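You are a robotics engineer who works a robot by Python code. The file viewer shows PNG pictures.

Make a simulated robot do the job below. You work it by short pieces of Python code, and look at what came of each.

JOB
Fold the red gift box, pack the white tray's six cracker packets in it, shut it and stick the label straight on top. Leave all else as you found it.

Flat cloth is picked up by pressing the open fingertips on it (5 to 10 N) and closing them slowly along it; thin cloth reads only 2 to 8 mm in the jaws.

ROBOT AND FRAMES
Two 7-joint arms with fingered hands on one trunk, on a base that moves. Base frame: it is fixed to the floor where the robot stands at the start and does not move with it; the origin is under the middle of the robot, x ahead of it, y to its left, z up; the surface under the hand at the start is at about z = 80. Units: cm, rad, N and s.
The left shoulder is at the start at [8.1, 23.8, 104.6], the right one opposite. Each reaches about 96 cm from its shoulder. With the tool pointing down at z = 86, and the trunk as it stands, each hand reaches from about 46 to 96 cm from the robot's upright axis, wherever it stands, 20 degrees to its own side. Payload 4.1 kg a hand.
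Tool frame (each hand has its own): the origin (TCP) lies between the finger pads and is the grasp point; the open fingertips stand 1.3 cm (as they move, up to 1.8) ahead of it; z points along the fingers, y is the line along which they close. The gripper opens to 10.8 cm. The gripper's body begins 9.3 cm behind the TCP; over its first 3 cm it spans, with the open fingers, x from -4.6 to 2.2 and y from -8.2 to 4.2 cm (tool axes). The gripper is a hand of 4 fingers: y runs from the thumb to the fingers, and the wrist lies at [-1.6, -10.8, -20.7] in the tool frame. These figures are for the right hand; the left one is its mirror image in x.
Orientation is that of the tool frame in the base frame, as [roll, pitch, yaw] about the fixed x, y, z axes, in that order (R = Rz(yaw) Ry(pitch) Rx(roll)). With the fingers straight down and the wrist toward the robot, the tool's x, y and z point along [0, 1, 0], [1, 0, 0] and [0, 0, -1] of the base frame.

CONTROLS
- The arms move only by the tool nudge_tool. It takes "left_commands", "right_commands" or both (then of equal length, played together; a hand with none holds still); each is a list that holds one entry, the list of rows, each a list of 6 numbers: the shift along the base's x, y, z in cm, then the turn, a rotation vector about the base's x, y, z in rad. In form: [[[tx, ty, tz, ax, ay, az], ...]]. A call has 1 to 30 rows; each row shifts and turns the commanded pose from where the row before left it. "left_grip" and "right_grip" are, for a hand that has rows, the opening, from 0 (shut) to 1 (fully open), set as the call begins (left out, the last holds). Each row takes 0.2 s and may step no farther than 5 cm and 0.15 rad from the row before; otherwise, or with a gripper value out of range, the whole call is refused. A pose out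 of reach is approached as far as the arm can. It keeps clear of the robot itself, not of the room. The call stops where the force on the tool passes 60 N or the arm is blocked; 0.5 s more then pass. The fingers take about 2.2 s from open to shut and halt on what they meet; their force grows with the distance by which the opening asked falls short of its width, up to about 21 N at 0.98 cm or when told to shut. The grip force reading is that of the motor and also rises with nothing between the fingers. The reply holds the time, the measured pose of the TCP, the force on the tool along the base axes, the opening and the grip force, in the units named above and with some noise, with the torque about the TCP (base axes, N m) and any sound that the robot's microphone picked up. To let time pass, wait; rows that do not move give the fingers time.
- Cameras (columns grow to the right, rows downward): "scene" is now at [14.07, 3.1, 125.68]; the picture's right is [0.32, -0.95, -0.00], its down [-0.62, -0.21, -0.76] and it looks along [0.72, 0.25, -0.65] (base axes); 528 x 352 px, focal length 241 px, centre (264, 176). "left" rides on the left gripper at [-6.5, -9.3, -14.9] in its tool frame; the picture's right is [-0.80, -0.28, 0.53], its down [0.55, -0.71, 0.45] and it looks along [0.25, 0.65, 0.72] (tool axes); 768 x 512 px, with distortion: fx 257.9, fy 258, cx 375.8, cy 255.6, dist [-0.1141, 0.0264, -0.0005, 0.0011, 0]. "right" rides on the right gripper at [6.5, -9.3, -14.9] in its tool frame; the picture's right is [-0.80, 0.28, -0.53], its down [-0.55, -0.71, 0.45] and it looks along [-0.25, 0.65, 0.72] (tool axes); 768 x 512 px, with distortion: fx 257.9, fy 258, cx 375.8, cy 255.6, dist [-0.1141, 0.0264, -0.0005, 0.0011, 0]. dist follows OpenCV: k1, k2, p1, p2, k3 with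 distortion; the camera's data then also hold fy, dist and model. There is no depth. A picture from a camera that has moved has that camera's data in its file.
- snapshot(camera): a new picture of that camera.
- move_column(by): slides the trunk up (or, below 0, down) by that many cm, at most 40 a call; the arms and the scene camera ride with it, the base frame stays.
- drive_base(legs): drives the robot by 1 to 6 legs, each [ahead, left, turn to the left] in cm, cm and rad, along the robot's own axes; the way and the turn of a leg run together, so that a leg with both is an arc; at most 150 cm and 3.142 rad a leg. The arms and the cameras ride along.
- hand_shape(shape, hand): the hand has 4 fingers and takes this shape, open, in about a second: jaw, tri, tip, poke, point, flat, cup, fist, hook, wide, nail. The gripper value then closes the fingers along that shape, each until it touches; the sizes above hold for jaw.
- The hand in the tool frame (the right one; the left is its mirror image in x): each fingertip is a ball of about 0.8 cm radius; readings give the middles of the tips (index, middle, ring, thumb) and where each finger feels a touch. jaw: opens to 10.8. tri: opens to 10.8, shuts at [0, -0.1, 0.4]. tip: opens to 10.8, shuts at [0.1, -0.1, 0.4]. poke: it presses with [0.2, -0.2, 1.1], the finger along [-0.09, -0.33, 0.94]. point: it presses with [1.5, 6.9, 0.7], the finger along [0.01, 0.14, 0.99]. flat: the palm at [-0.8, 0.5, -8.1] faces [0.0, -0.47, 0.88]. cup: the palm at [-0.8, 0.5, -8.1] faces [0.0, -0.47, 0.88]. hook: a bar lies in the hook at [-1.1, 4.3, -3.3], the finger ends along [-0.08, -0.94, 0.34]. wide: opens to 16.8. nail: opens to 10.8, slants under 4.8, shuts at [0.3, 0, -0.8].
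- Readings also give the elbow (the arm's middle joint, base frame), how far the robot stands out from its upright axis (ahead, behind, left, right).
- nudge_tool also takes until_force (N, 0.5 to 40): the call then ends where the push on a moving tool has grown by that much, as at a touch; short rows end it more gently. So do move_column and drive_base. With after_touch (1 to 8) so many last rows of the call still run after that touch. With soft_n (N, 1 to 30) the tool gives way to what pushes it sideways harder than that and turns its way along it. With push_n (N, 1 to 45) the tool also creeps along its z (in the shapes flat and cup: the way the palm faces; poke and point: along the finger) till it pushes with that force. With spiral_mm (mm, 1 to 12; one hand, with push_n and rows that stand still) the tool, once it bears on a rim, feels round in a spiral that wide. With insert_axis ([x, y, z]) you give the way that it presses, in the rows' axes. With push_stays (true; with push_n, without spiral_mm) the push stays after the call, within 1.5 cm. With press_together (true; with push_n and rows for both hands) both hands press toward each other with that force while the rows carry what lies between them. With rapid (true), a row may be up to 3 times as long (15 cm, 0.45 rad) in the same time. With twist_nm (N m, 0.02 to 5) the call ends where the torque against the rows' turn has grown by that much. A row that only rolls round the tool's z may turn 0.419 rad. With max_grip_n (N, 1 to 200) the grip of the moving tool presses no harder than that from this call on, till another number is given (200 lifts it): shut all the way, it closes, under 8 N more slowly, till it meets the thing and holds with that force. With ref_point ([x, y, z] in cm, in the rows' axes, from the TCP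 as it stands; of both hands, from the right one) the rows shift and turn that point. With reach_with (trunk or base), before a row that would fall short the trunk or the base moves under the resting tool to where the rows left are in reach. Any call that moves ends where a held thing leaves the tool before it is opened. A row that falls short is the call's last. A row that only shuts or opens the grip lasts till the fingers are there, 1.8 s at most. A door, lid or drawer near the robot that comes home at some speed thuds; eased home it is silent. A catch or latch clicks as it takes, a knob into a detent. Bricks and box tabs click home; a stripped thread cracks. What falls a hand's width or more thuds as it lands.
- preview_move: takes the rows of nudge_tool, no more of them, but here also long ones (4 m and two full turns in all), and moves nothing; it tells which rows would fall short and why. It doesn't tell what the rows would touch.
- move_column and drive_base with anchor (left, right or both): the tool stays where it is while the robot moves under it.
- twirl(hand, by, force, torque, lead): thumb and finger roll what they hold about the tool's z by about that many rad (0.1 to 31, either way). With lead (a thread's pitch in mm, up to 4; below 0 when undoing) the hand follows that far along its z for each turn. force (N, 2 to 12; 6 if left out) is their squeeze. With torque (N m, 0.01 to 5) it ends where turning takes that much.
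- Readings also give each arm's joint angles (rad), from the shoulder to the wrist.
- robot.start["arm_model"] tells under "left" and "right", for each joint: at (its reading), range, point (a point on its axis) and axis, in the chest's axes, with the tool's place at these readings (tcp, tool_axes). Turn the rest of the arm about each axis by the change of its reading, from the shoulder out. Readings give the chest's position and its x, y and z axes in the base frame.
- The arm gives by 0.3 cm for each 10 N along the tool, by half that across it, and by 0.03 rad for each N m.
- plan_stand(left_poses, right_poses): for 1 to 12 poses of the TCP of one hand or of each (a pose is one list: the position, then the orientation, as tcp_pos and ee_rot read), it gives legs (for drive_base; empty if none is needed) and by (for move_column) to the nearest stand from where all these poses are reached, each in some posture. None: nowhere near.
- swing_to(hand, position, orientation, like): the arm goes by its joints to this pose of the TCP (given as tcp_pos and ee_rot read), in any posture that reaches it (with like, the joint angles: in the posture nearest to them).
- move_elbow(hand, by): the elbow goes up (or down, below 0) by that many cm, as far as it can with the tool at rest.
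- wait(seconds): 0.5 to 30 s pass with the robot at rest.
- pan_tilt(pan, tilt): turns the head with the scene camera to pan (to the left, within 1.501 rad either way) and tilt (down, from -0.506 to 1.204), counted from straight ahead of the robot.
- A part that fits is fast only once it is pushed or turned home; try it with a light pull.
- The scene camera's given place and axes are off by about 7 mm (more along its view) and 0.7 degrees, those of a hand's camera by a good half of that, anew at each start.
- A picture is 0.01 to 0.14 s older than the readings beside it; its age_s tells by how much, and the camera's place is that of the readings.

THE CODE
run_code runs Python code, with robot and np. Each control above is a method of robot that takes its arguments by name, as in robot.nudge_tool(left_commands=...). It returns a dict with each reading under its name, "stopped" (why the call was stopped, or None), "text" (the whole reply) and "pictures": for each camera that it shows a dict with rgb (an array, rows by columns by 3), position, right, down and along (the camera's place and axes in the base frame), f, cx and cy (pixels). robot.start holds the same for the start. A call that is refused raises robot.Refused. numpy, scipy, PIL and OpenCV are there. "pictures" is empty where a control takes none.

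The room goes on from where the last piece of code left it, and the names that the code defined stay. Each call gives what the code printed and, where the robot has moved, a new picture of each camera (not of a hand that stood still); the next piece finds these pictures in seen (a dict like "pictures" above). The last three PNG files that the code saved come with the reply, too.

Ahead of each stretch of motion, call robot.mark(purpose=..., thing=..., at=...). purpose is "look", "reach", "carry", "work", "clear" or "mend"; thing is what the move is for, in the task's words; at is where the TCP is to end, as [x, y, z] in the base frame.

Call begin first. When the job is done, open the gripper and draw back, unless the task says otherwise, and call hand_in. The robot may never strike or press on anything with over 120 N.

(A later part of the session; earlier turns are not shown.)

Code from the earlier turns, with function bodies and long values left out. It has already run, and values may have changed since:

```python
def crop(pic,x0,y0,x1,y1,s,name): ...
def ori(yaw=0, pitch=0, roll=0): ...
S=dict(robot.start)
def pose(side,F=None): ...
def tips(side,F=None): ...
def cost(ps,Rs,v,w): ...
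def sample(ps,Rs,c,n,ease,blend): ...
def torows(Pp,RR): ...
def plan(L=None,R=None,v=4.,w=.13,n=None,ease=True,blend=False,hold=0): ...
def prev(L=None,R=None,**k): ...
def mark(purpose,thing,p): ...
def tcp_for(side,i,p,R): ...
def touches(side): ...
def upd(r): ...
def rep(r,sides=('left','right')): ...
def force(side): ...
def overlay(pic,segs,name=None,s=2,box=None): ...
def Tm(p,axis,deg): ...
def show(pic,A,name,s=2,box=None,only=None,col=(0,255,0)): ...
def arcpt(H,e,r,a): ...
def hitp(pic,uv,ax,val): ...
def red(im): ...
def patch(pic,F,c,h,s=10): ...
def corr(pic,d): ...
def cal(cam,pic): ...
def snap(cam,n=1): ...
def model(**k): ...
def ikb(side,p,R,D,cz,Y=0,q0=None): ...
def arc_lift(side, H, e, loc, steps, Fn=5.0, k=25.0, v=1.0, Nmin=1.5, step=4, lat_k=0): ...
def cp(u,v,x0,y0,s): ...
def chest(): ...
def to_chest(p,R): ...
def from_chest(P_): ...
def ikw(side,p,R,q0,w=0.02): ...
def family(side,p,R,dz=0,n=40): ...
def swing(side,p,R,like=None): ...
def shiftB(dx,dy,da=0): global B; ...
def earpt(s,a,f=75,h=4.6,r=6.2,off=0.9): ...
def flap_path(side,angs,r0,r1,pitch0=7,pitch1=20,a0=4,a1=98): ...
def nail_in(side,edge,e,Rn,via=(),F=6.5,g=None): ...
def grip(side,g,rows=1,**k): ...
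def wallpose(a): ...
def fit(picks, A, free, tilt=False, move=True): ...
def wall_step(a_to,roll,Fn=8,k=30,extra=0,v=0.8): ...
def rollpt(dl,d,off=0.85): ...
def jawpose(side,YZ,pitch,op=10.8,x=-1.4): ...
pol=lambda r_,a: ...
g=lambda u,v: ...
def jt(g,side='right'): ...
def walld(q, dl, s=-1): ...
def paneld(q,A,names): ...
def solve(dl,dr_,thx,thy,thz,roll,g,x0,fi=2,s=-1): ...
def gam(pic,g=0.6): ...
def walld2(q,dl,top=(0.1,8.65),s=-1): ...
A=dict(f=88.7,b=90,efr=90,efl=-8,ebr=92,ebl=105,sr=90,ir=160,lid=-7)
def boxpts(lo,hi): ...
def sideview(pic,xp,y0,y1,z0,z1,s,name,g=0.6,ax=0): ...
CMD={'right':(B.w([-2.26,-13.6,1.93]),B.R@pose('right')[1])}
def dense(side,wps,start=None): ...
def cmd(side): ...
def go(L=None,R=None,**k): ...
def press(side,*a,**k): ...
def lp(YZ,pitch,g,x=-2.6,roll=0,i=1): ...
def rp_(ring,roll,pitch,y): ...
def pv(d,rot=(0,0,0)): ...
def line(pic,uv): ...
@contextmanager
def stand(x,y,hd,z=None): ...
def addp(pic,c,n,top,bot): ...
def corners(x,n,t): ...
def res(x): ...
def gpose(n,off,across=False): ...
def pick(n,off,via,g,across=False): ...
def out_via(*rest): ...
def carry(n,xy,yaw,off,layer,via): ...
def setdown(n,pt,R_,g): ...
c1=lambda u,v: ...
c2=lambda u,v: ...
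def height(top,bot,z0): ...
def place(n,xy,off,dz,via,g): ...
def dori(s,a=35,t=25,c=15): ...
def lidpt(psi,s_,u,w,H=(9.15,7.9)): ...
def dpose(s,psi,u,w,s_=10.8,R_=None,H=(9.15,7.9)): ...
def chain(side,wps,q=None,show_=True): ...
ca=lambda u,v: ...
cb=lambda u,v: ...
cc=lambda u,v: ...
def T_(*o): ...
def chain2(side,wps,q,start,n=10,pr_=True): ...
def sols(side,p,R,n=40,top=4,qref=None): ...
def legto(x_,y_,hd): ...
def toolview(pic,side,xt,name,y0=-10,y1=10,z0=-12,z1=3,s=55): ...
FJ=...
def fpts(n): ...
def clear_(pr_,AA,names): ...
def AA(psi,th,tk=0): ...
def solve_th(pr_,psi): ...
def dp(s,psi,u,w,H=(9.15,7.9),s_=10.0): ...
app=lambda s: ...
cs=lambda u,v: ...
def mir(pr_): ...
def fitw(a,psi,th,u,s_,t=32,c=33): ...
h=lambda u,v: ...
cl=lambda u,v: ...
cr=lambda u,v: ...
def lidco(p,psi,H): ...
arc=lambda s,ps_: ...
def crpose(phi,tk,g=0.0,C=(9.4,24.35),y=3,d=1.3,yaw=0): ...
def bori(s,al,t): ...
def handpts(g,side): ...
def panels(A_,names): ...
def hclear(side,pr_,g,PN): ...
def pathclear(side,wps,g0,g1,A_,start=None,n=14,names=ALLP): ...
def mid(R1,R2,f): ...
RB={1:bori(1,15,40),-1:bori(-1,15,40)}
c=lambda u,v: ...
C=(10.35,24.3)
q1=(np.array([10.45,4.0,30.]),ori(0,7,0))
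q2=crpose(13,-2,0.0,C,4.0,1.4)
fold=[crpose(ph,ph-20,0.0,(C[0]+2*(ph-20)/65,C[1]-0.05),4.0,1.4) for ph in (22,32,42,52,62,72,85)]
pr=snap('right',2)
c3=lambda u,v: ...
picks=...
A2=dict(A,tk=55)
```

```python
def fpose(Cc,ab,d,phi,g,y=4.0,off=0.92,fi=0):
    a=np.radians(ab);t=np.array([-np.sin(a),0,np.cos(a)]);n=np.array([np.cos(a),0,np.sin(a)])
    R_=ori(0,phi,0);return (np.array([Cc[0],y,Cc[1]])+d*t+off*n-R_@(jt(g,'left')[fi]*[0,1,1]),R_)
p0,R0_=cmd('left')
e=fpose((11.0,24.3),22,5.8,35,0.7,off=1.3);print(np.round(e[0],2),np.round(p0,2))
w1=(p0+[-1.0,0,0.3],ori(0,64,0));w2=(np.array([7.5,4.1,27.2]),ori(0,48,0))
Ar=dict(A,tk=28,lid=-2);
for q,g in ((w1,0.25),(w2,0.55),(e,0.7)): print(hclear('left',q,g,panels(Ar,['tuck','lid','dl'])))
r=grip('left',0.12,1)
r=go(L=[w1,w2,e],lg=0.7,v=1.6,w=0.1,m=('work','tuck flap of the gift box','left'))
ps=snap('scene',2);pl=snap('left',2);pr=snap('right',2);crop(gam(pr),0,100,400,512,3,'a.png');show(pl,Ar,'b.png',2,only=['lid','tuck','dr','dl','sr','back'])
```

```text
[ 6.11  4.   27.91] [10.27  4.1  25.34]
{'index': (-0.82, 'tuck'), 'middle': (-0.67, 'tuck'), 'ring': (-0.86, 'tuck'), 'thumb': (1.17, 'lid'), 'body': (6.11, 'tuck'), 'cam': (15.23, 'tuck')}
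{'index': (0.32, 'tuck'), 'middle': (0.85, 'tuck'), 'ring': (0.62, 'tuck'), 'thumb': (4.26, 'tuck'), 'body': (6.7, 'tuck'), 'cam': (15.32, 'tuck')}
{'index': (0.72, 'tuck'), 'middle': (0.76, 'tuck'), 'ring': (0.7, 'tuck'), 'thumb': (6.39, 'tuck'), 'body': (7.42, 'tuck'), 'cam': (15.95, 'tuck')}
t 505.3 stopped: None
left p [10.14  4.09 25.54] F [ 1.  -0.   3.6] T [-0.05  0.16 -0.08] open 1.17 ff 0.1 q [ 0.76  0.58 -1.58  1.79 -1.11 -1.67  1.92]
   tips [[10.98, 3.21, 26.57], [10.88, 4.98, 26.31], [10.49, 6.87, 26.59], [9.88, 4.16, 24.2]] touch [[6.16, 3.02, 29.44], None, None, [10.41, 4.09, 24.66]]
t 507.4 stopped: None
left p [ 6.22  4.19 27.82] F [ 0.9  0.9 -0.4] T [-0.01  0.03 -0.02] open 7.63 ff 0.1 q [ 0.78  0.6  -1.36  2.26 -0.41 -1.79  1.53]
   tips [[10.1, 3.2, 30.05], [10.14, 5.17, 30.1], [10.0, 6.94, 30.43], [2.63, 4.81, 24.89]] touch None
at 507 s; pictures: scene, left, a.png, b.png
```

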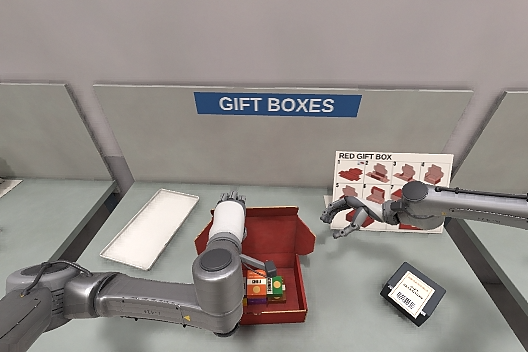

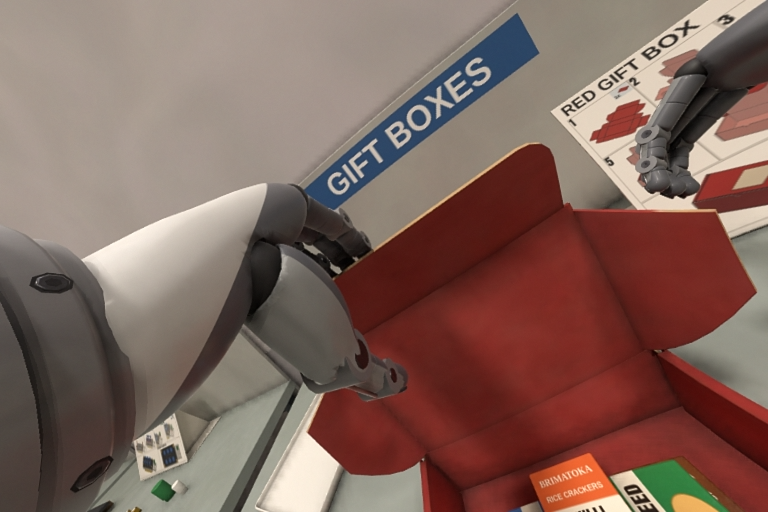

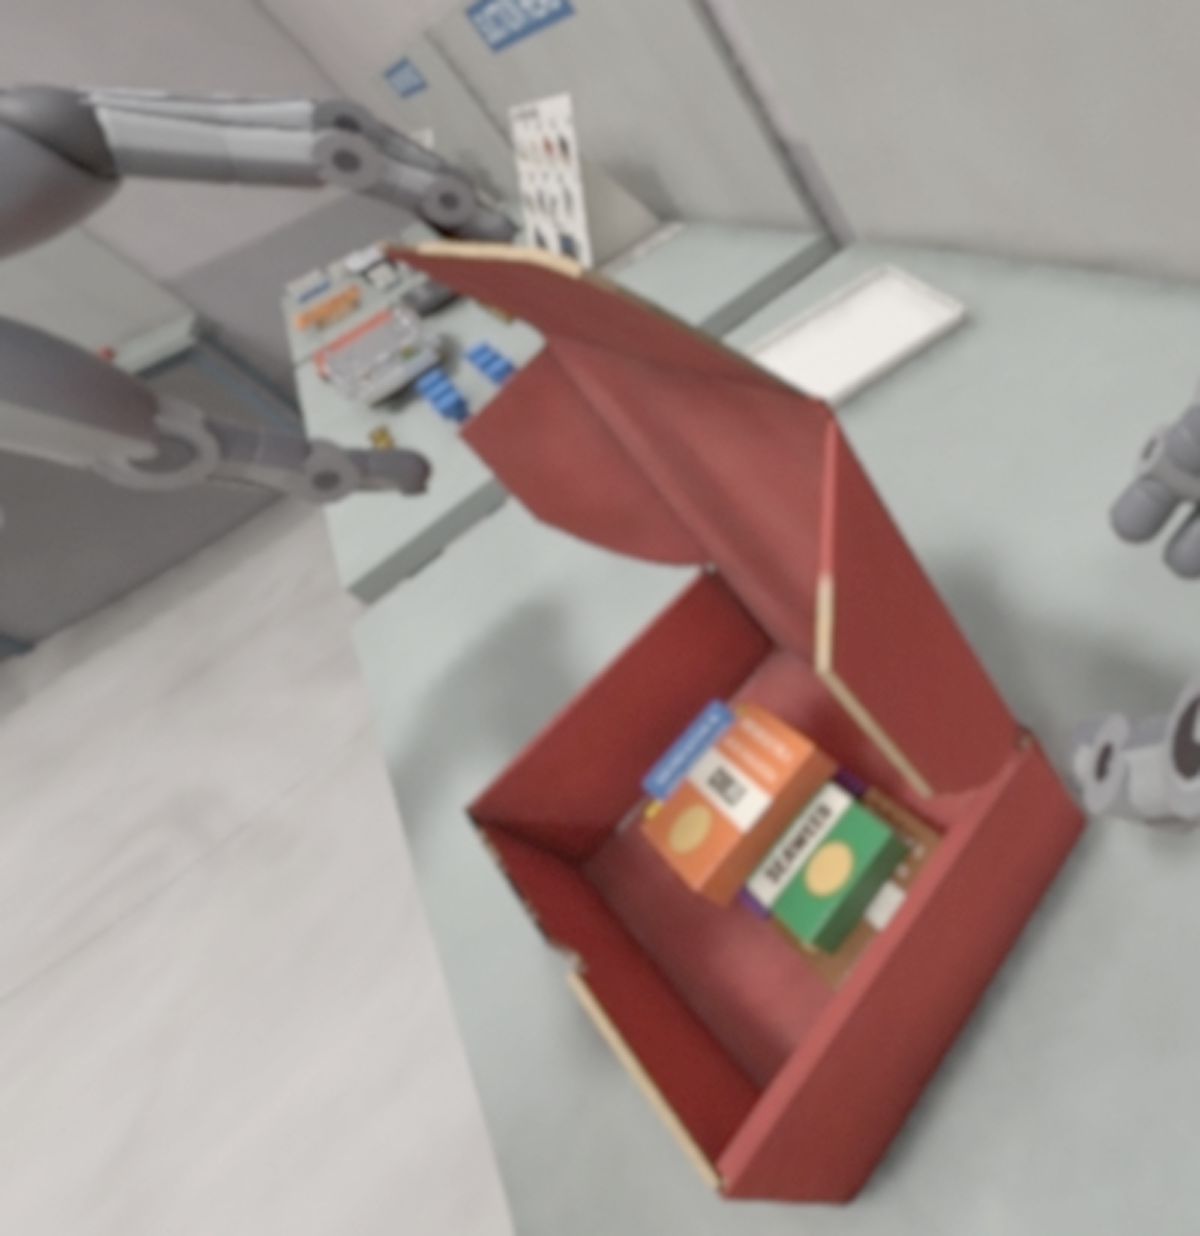

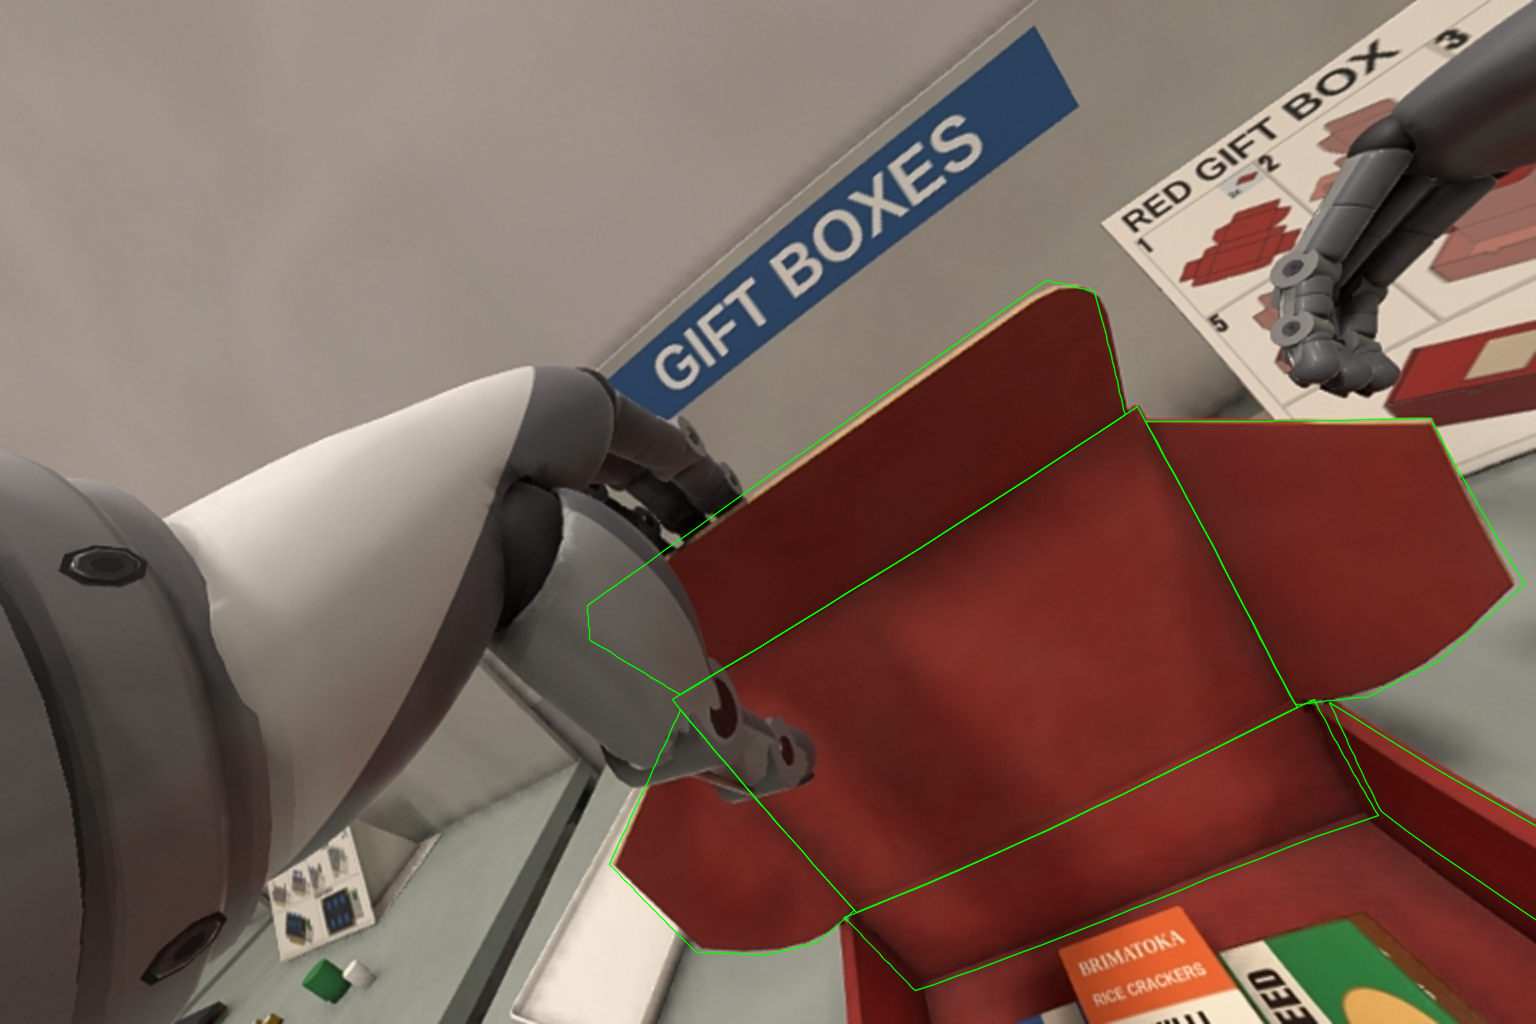

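```python
Cc=(10.85,24.3)
ar=[fpose(Cc,ab,5.9-0.7*(ab-25)/70,35+10*(ab-25)/70,0.7) for ab in (27,38,50,62,74,85,95)]
print([np.round(q[0],1) for q in ar],np.round(ar[-1][0]+ar[-1][1]@[1.6,-10.8,-20.7],1))
r=go(L=ar,v=1.0,w=0.1,until_force=14,m=('work','tuck flap of the gift box','left'))
ps=snap('scene',2);pl=snap('left',2);pr=snap('right',2);crop(gam(pr),0,100,400,512,3,'a.png');show(pl,dict(Ar,tk=100),'b.png',2,only=['lid','tuck','dr','dl','sr','back'])
```

```text
[array([ 5.1,  4. , 27.7]), array([ 4.2,  4. , 27. ]), array([ 3.3,  4. , 26.1]), array([ 2.7,  4. , 25.1]), array([ 2.3,  4. , 24. ]), array([ 2.1,  4. , 22.9]), array([ 2.1,  4. , 21.9])] [-20.2   5.6  28.9]
t 511.0 stopped: None
left p [ 2.19  3.94 22.1 ] F [-0.2  0.7  7.9] T [-0.01 -0.18 -0.01] open 7.74 ff 0.1 q [ 0.66  0.58 -1.56  2.13 -0.79 -1.75  1.67]
   tips [[5.67, 3.04, 25.05], [5.67, 4.98, 25.04], [5.44, 6.7, 25.33], [-0.81, 4.56, 18.56]] touch [[5.37, 3.04, 24.62], [5.35, 4.89, 24.63], [5.11, 6.78, 24.83], None]
at 511 s; pictures: scene, left, a.png, b.png
```

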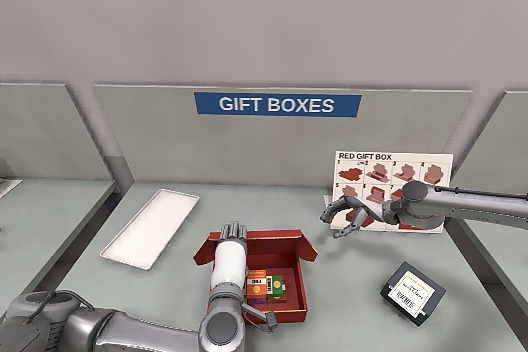

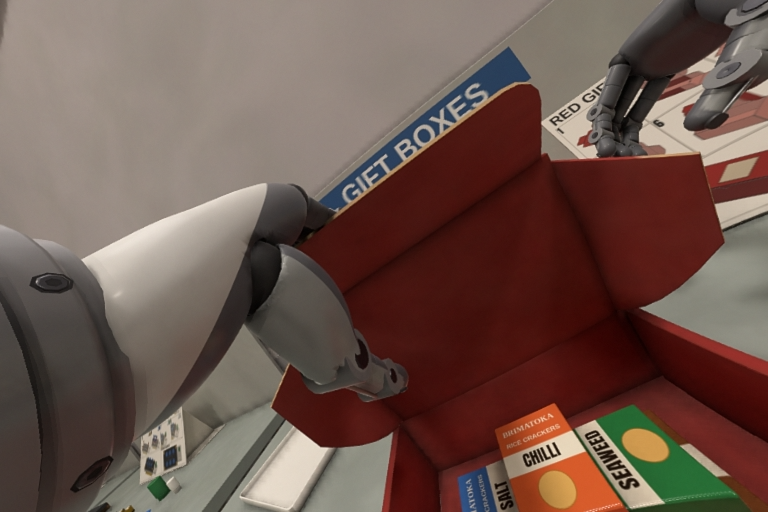

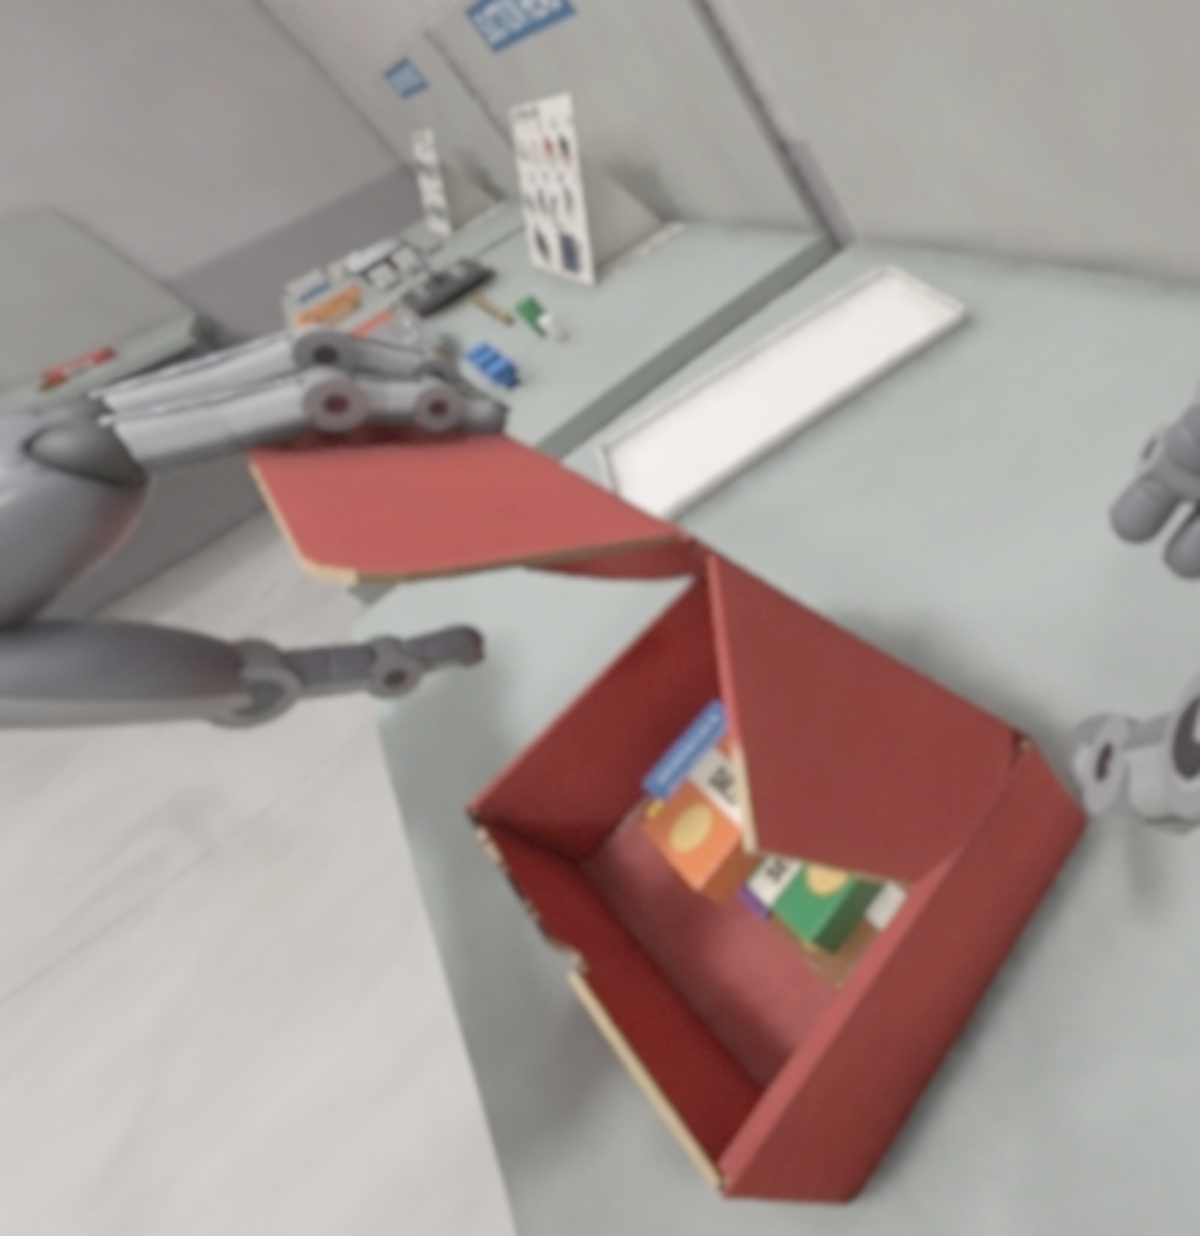

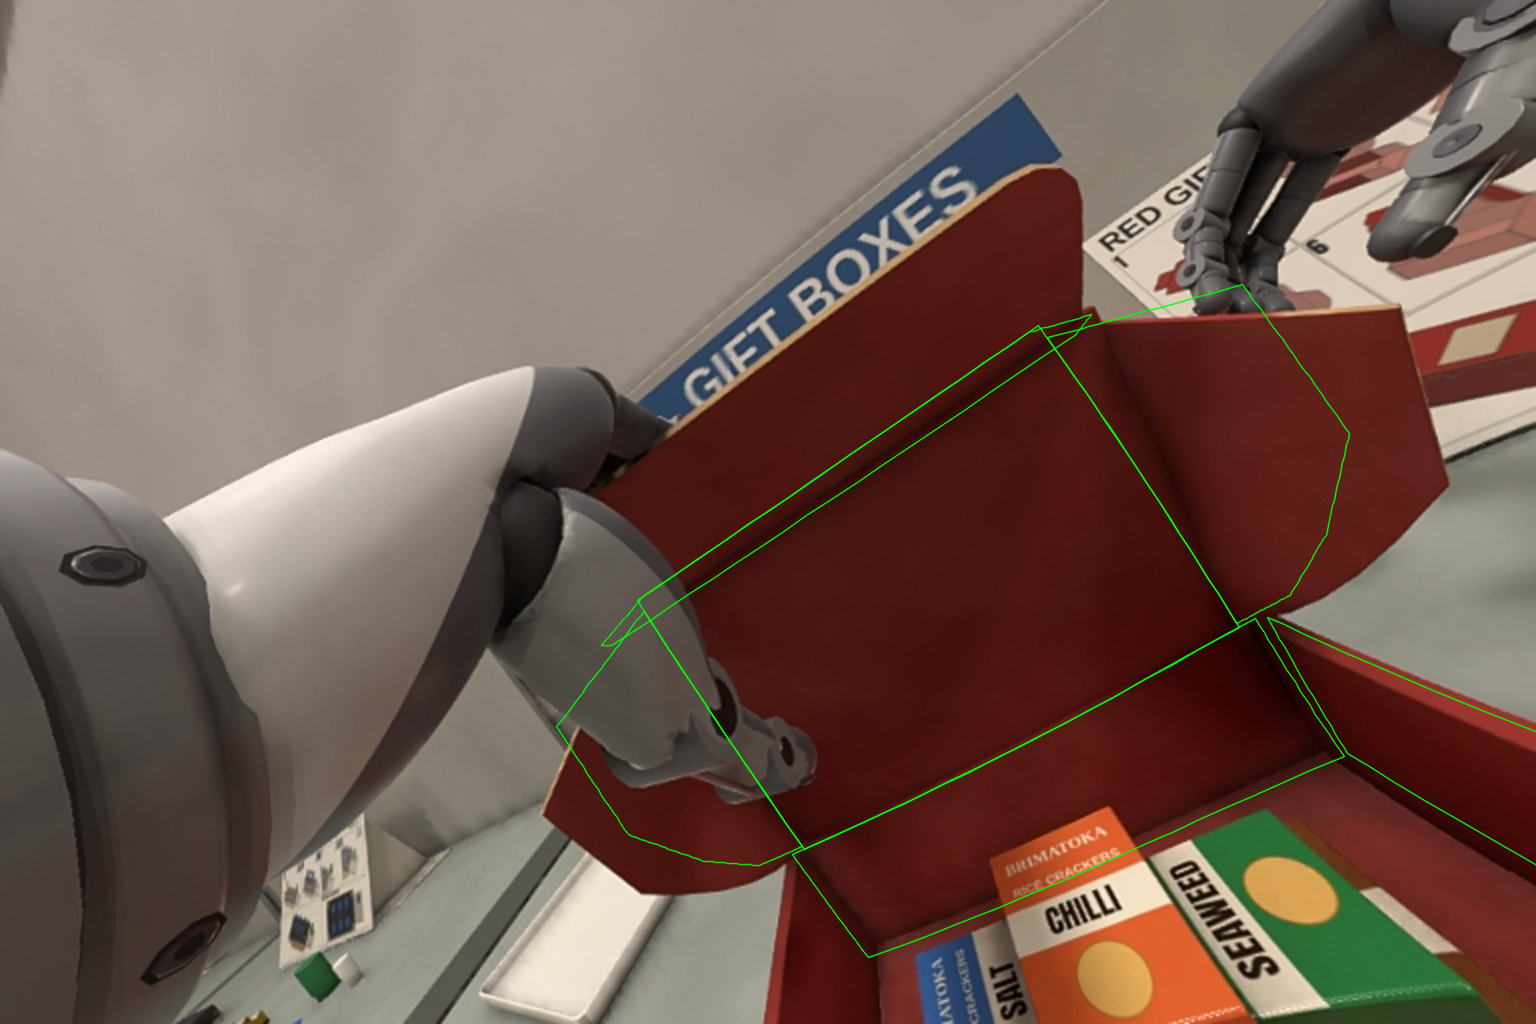

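```python
mark('mend','tuck flap of the gift box',pose('left')[0])
r=upd(robot.hand_shape(shape='flat',hand='left'));rep(r,('left',));print(S['left_fingertips'])
ps=snap('scene',2);pl=snap('left',2);pr=snap('right',3);crop(gam(pr),0,60,400,512,3,'a.png');sideview(pr,4.5,-12,16,14,38,45,'b.png',ax=1)
```

```text
t 511.9 stopped: None
left p [ 2.24  3.94 21.74] F [0.6 0.2 0. ] T [ 0.05  0.07 -0.02] open 10.39 ff 0.2 q [ 0.66  0.58 -1.56  2.13 -0.78 -1.75  1.67]
   tips [[7.75, 2.58, 30.68], [8.94, 5.0, 30.46], [7.93, 7.32, 30.08], [3.89, 2.52, 27.31]] touch [[3.13, 2.79, 29.84], None, [3.22, 7.38, 29.9], [4.51, 2.53, 27.85]]
[[-1.35, 10.22, -2.42], [1.08, 10.9, -1.45], [3.4, 9.91, -1.91], [-1.42, 5.11, -2.77]]
at 512 s; pictures: scene, left, a.png, b.png
```

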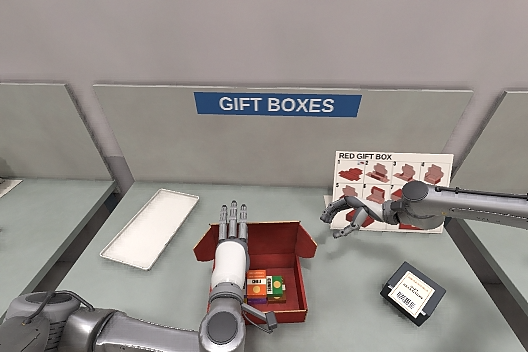

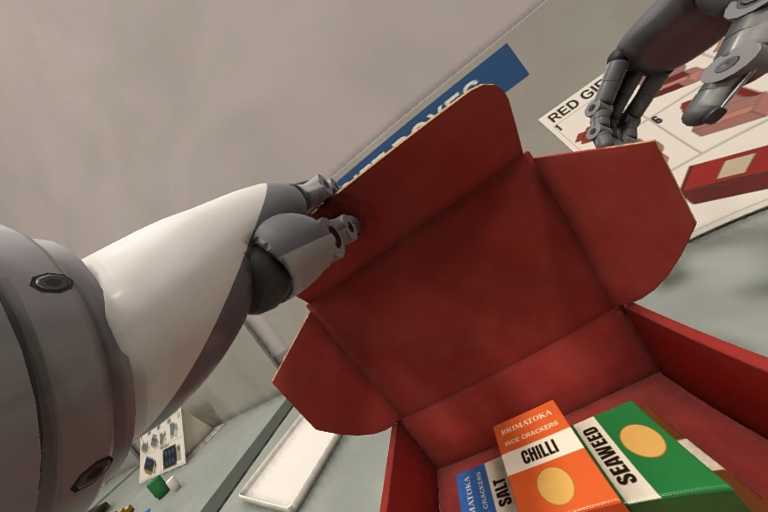

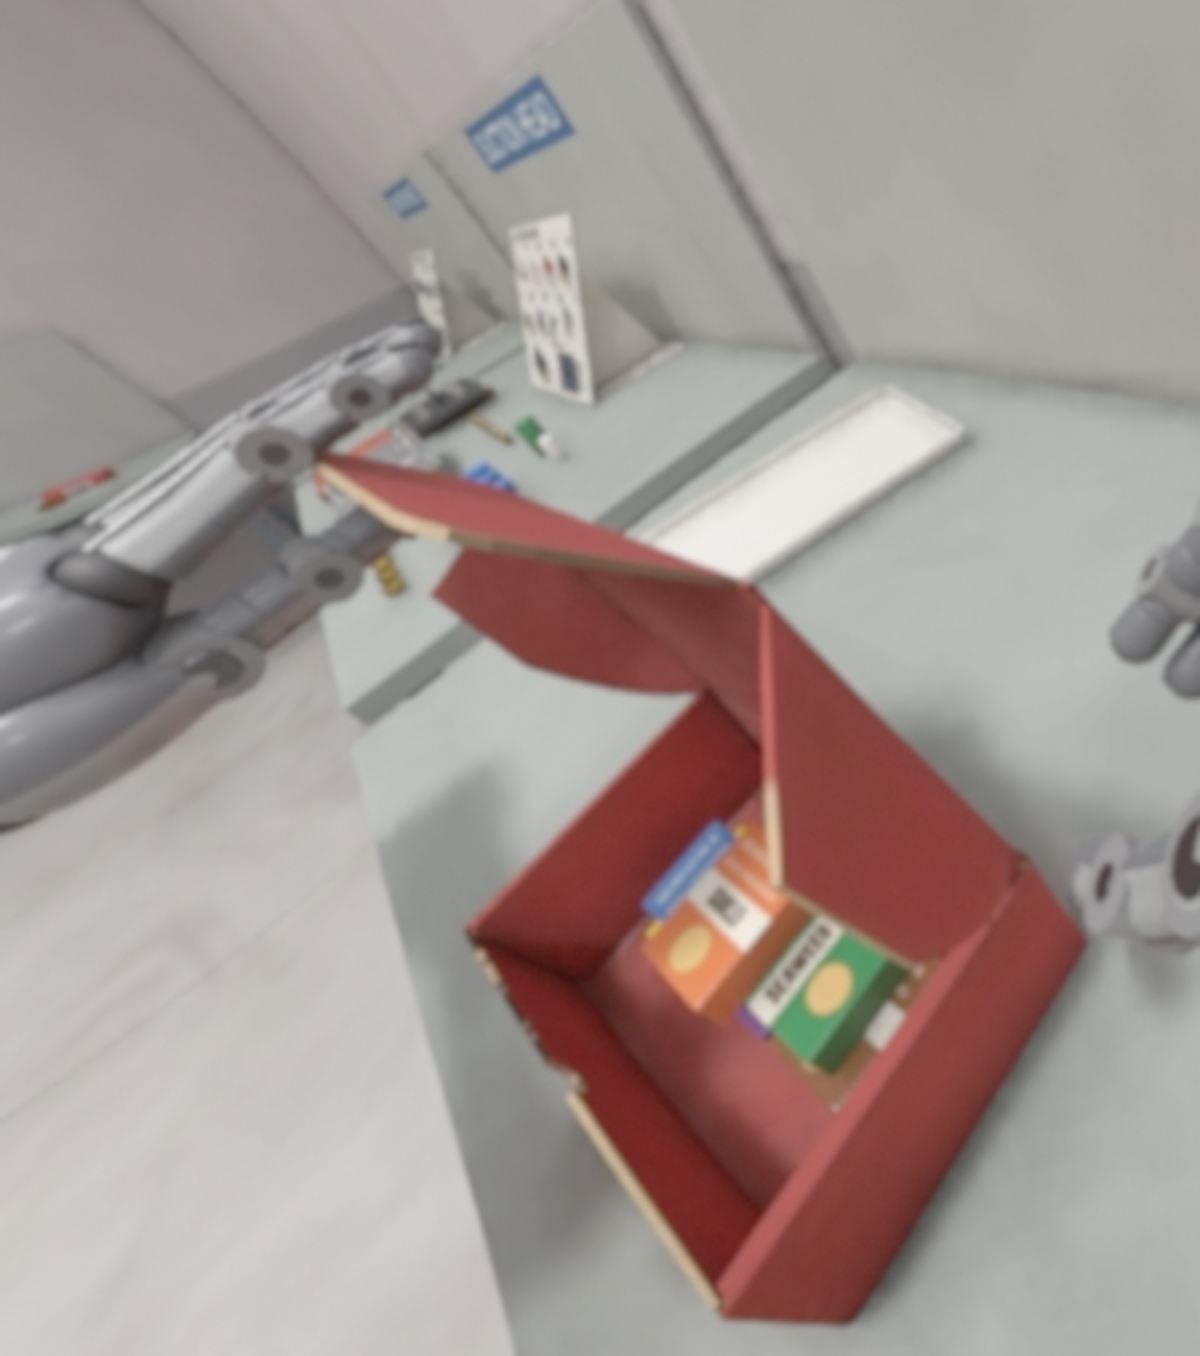

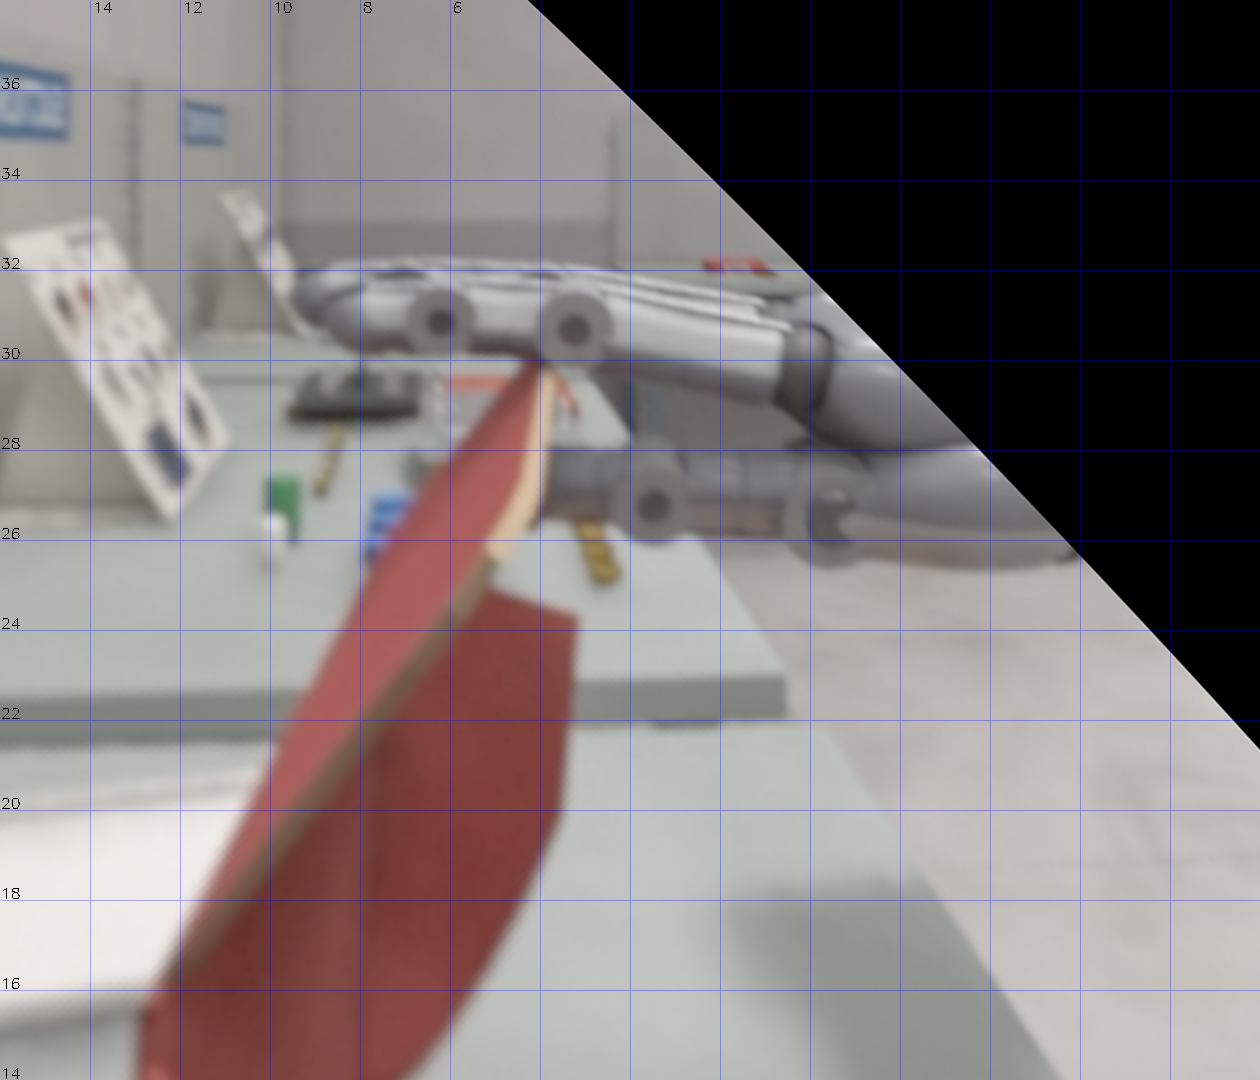

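```python
CMD.pop('left',None)
p0,R0_=pose('left');ct=R0_.T@(np.array([3.3,p0[1],29.9])-p0);print(np.round(ct,2))
def epose(cx,ab,phi):
    a=np.radians(ab);R_=ori(0,phi,0);return (np.array([cx-7.3*np.sin(a),4.0,24.3+7.3*np.cos(a)])-R_@ct,R_)
ar=[epose(8.2+1.1*f,41+60*f,46+12*min(1,f*1.4)) for f in np.linspace(0,1,7)[1:]]
print([np.round(q[0],1) for q in ar],np.round(ar[-1][0]+ar[-1][1]@[1.6,-10.8,-20.7],1))
prev(L=ar,v=1,w=0.1)
r=go(L=ar,v=1.0,w=0.1,until_force=14,m=('work','tuck flap of the gift box','left'))
ps=snap('scene',2);pl=snap('left',2);pr=snap('right',3);crop(gam(pr),0,100,400,512,3,'a.png');show(pr,dict(A,lid=4,tk=100),'b.png',2,only=['lid','tuck','dr','dl','sr','back'])
```

```text
[-0.02  6.52 -5.02]
[array([ 2.2,  4. , 20.7]), array([ 2.1,  4. , 19.6]), array([ 2.1,  4. , 18.5]), array([ 2.4,  4. , 17.2]), array([ 2.6,  4. , 16. ]), array([ 2.9,  4. , 14.7])] [-20.3   5.6  16.5]
9 rows: every row is in reach
left fingertips at the last pose, as now bent (base frame): [[73.5, 23.4, 105.0], [74.0, 26.0, 105.5], [72.5, 28.2, 105.0], [70.6, 22.6, 100.8]]
t 515.6 stopped: None
left p [ 3.02  4.28 14.78] F [-0.3  0.6  2.7] T [-0.02 -0.08 -0.01] open 10.39 ff 0.1 q [ 0.55  0.53 -1.61  1.77 -1.1  -1.66  1.91]
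   tips [[6.17, 2.88, 25.03], [7.24, 5.54, 25.75], [6.32, 7.76, 25.06], [3.38, 2.9, 20.94]] touch [[2.58, 3.09, 23.44], None, [2.63, 7.71, 23.47], None]
at 516 s; pictures: scene, left, a.png, b.png
```

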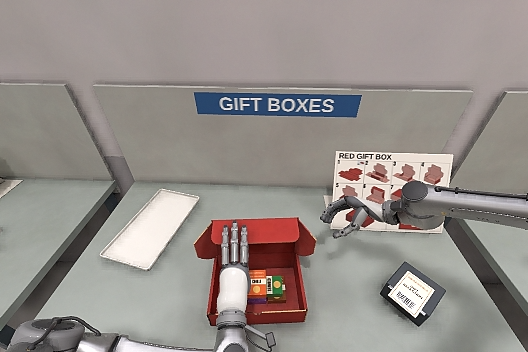

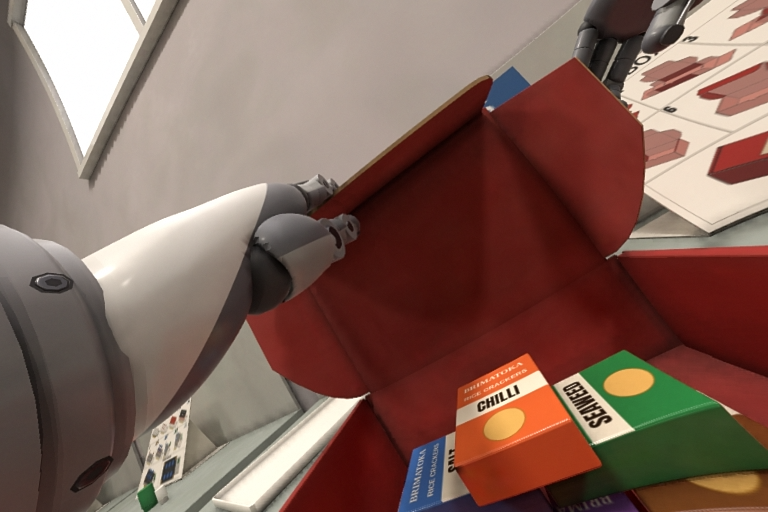

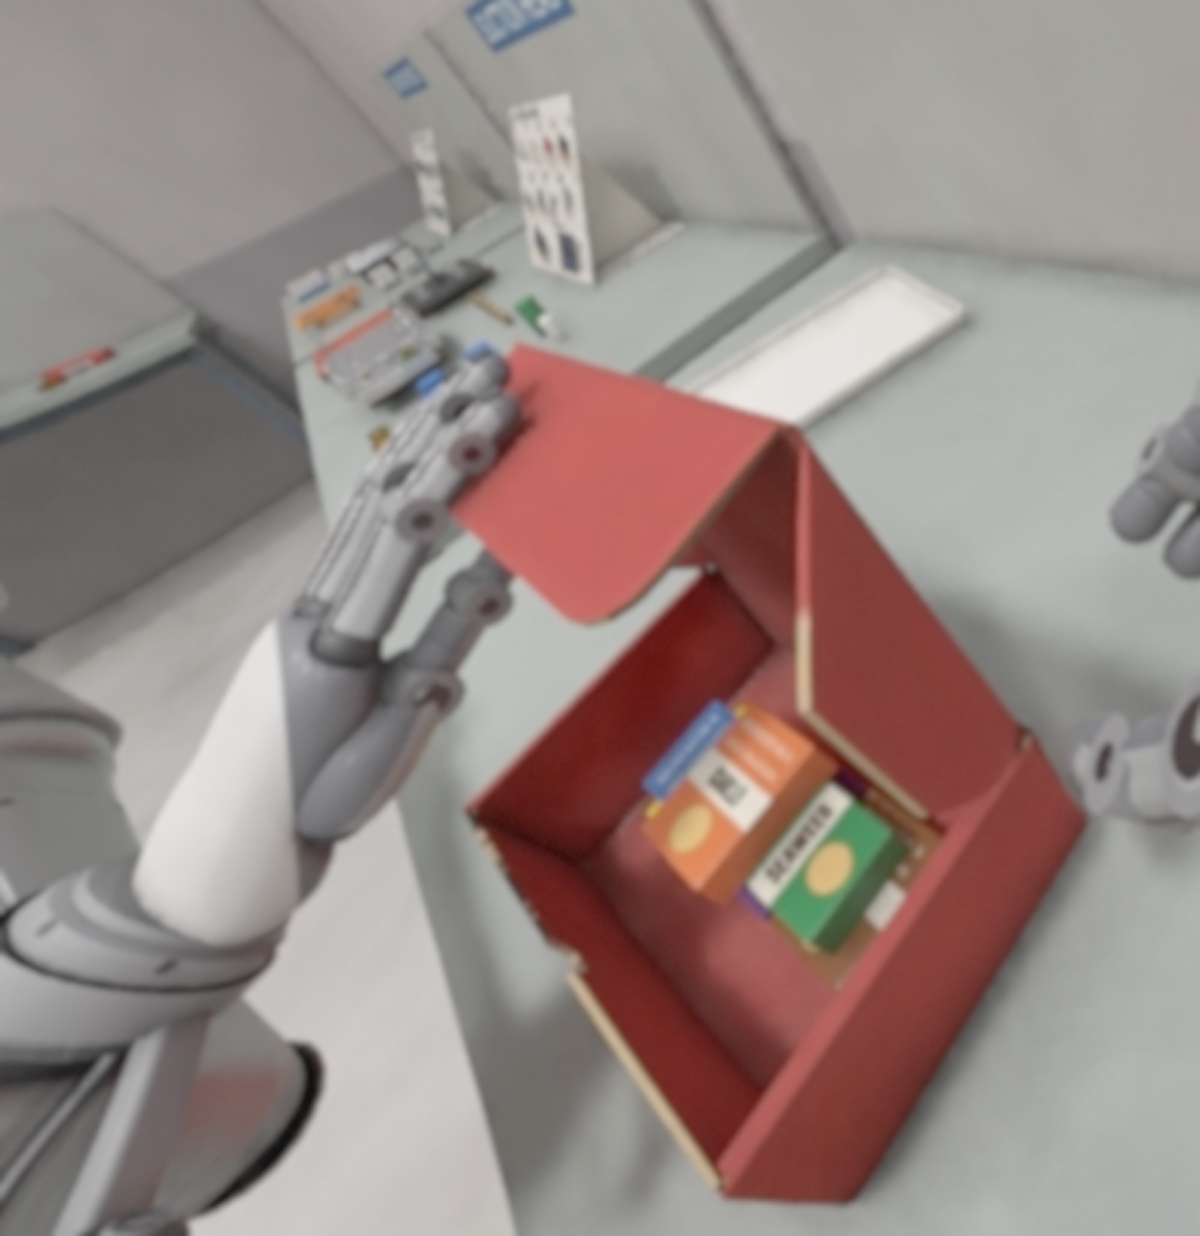

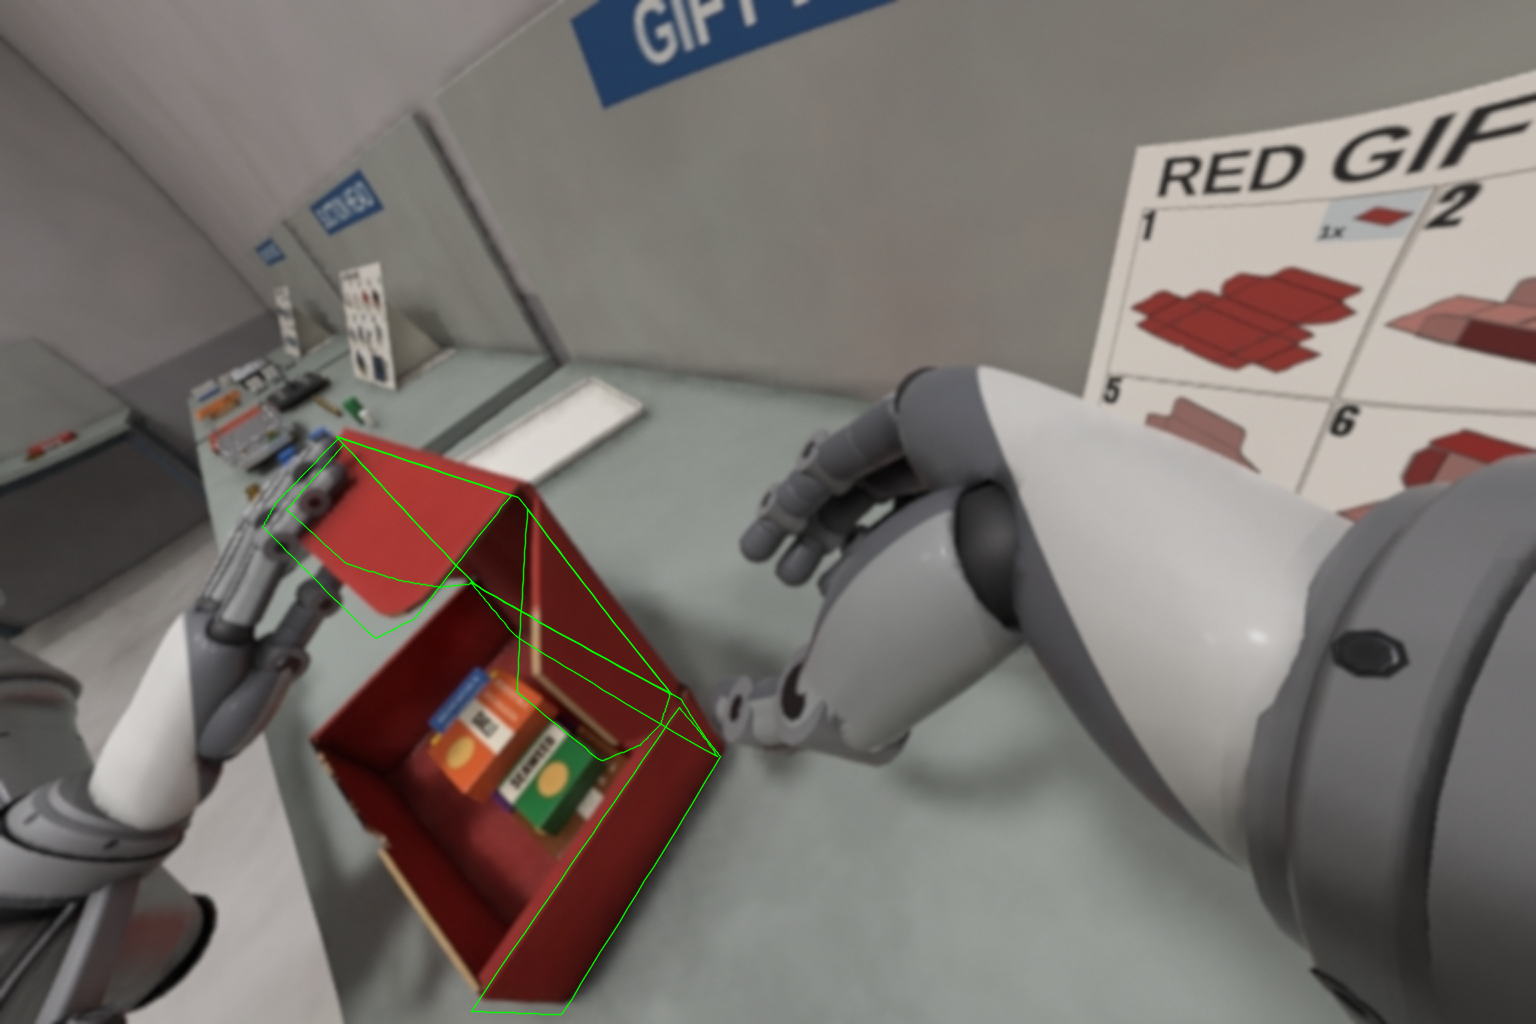

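```python
_handpts=handpts
def handpts(g,side):
    if g>=0: return _handpts(g,side)
    P=[];T=[[-1.35,10.22,-2.42],[1.08,10.9,-1.45],[3.4,9.91,-1.91]]
    for i,n in enumerate(FJ):
        for f in np.linspace(0,1,8): P.append((n,np.array(FJ[n][3])*(1-f)+np.array(T[i])*f,1.0))
    for f in np.linspace(0,1,8): P.append(('thumb',np.array([-0.5,-2.5,-9.5])*(1-f)+np.array([-1.42,5.11,-2.77])*f,1.8-0.9*f))
    P+=[q for q in _handpts(0.5,'left') if q[0] in ('body','cam')]
    mm=np.array([1,1,1] if side=='left' else [-1,1,1]);return [(n,q*mm,r_) for n,q,r_ in P]
A.update(lid=3.5,tk=50);Rf=ori(0,50,0)
wl=[(np.array([1.3,4.6,18.2]),ori(0,55,0)),(np.array([-1.5,7,22.5]),Rf),(np.array([1.,17,25.]),mid(Rf,RB[1],0.4)),(np.array([7.,22,22.5]),mid(Rf,RB[1],0.8)),(np.array([10.5,22,20.]),RB[1])]
pathclear('left',wl,-1,-1,A)
prev(L=wl,v=3.5,w=0.12)
q=chain2('left',wl,np.array(S['left_joint angles']),pose('left'))
```

```text
[ 1.3  4.6 18.2] {'index': (-0.85, 'tuck'), 'middle': (-0.89, 'tuck'), 'ring': (-0.89, 'tuck'), 'thumb': (4.07, 'tuck'), 'body': (8.48, 'front'), 'cam': (7.45, 'front')}
  [-1.5  7.  22.5] {'index': (-0.51, 'tuck'), 'middle': (-0.93, 'tuck'), 'ring': (-0.78, 'tuck'), 'thumb': (3.01, 'tuck'), 'body': (9.97, 'tuck'), 'cam': (12.3, 'front')}
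  [ 1. 17. 25.] {'index': (1.86, 'tuck'), 'middle': (1.65, 'tuck'), 'ring': (2.22, 'tuck'), 'thumb': (1.33, 'tuck'), 'body': (9.58, 'tuck'), 'cam': (17.81, 'tuck')}
  [ 7.  22.  22.5] {'index': (7.41, 'tuck'), 'middle': (8.47, 'lid'), 'ring': (9.81, 'lid'), 'thumb': (5.58, 'tuck'), 'body': (11.71, 'dl'), 'cam': (17.0, 'tuck')}
  [10.5 22.  20. ] {'index': (11.29, 'lid'), 'middle': (12.7, 'lid'), 'ring': (14.04, 'dl'), 'thumb': (9.45, 'dl'), 'body': (13.48, 'dl'), 'cam': (17.56, 'dl')}
15 rows: every row is in reach
left fingertips at the last pose, as now bent (base frame): [[84.0, 43.9, 102.7], [85.2, 45.0, 100.4], [84.2, 46.9, 99.0], [79.0, 44.3, 103.0]]
   [ 1.  5. 18.] [ 0.56  0.57 -1.59  1.94 -1.05 -1.68  1.8 ] 0.0 [-20.  39.  25.]
   [-2.  7. 22.] [ 0.54  0.64 -1.57  2.18 -0.99 -1.74  1.65] 0.0 [-21.  42.  26.]
   [ 1. 17. 25.] [ 0.5   1.26 -1.31  2.41 -0.54 -1.01  2.05] 0.0 [-27.  58.  42.]
   [ 7. 22. 22.] [ 0.58  1.4  -1.2   2.   -0.2  -0.06  2.24] 0.0 [-27.  59.  48.]
   [10. 22. 20.] [ 0.76  1.28 -1.37  1.67 -0.12  0.34  2.34] 0.0 [-22.  57.  46.]
at 516 s; pictures: scene
```

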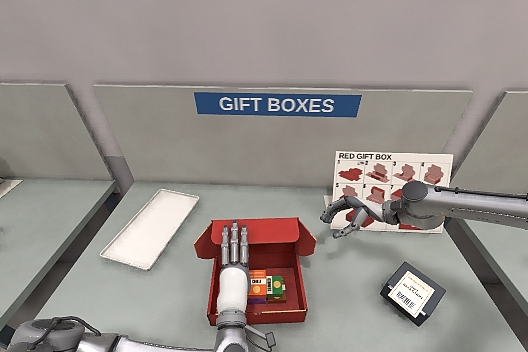

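```python
wl[2]=(np.array([-0.5,17,25.]),wl[2][1])
r=go(L=wl,v=3.5,w=0.12,m=('reach','lid and dust flaps of the gift box','left'))
r=upd(robot.hand_shape(shape='jaw',hand='left'));rep(r,('left',))
ps=snap('scene',3);pl=snap('left',3);pr=snap('right',3)
show(ps,A,'a.png',5,(150,160,370,340));show(pl,A,'b.png',2,only=['lid','tuck','dr','dl','sl','front']);show(pr,A,'c.png',2,only=['lid','tuck','dr','dl','sr','front'])
```

```text
t 519.8 stopped: None
left p [10.58 22.1  19.87] F [-0.7  0.1 -0.4] T [ 0.01 -0.   -0.02] open 10.39 ff 0.1 q [ 0.77  1.3  -1.39  1.7  -0.1   0.32  2.32]
   tips [[20.87, 20.55, 22.48], [22.38, 21.51, 20.28], [21.8, 23.48, 18.83], [16.19, 22.03, 22.8]] touch None
t 520.7 stopped: None
left p [10.57 22.09 19.87] F [-0.1  0.4 -0.1] T [-0.03  0.02  0.02] open 10.59 ff 0.0 q [ 0.77  1.3  -1.39  1.7  -0.1   0.32  2.32]
   tips [[16.57, 19.74, 20.31], [16.89, 20.72, 18.82], [17.68, 22.23, 17.82], [5.36, 23.54, 19.12]] touch None
at 521 s; pictures: scene, left, a.png, b.png, c.png
```

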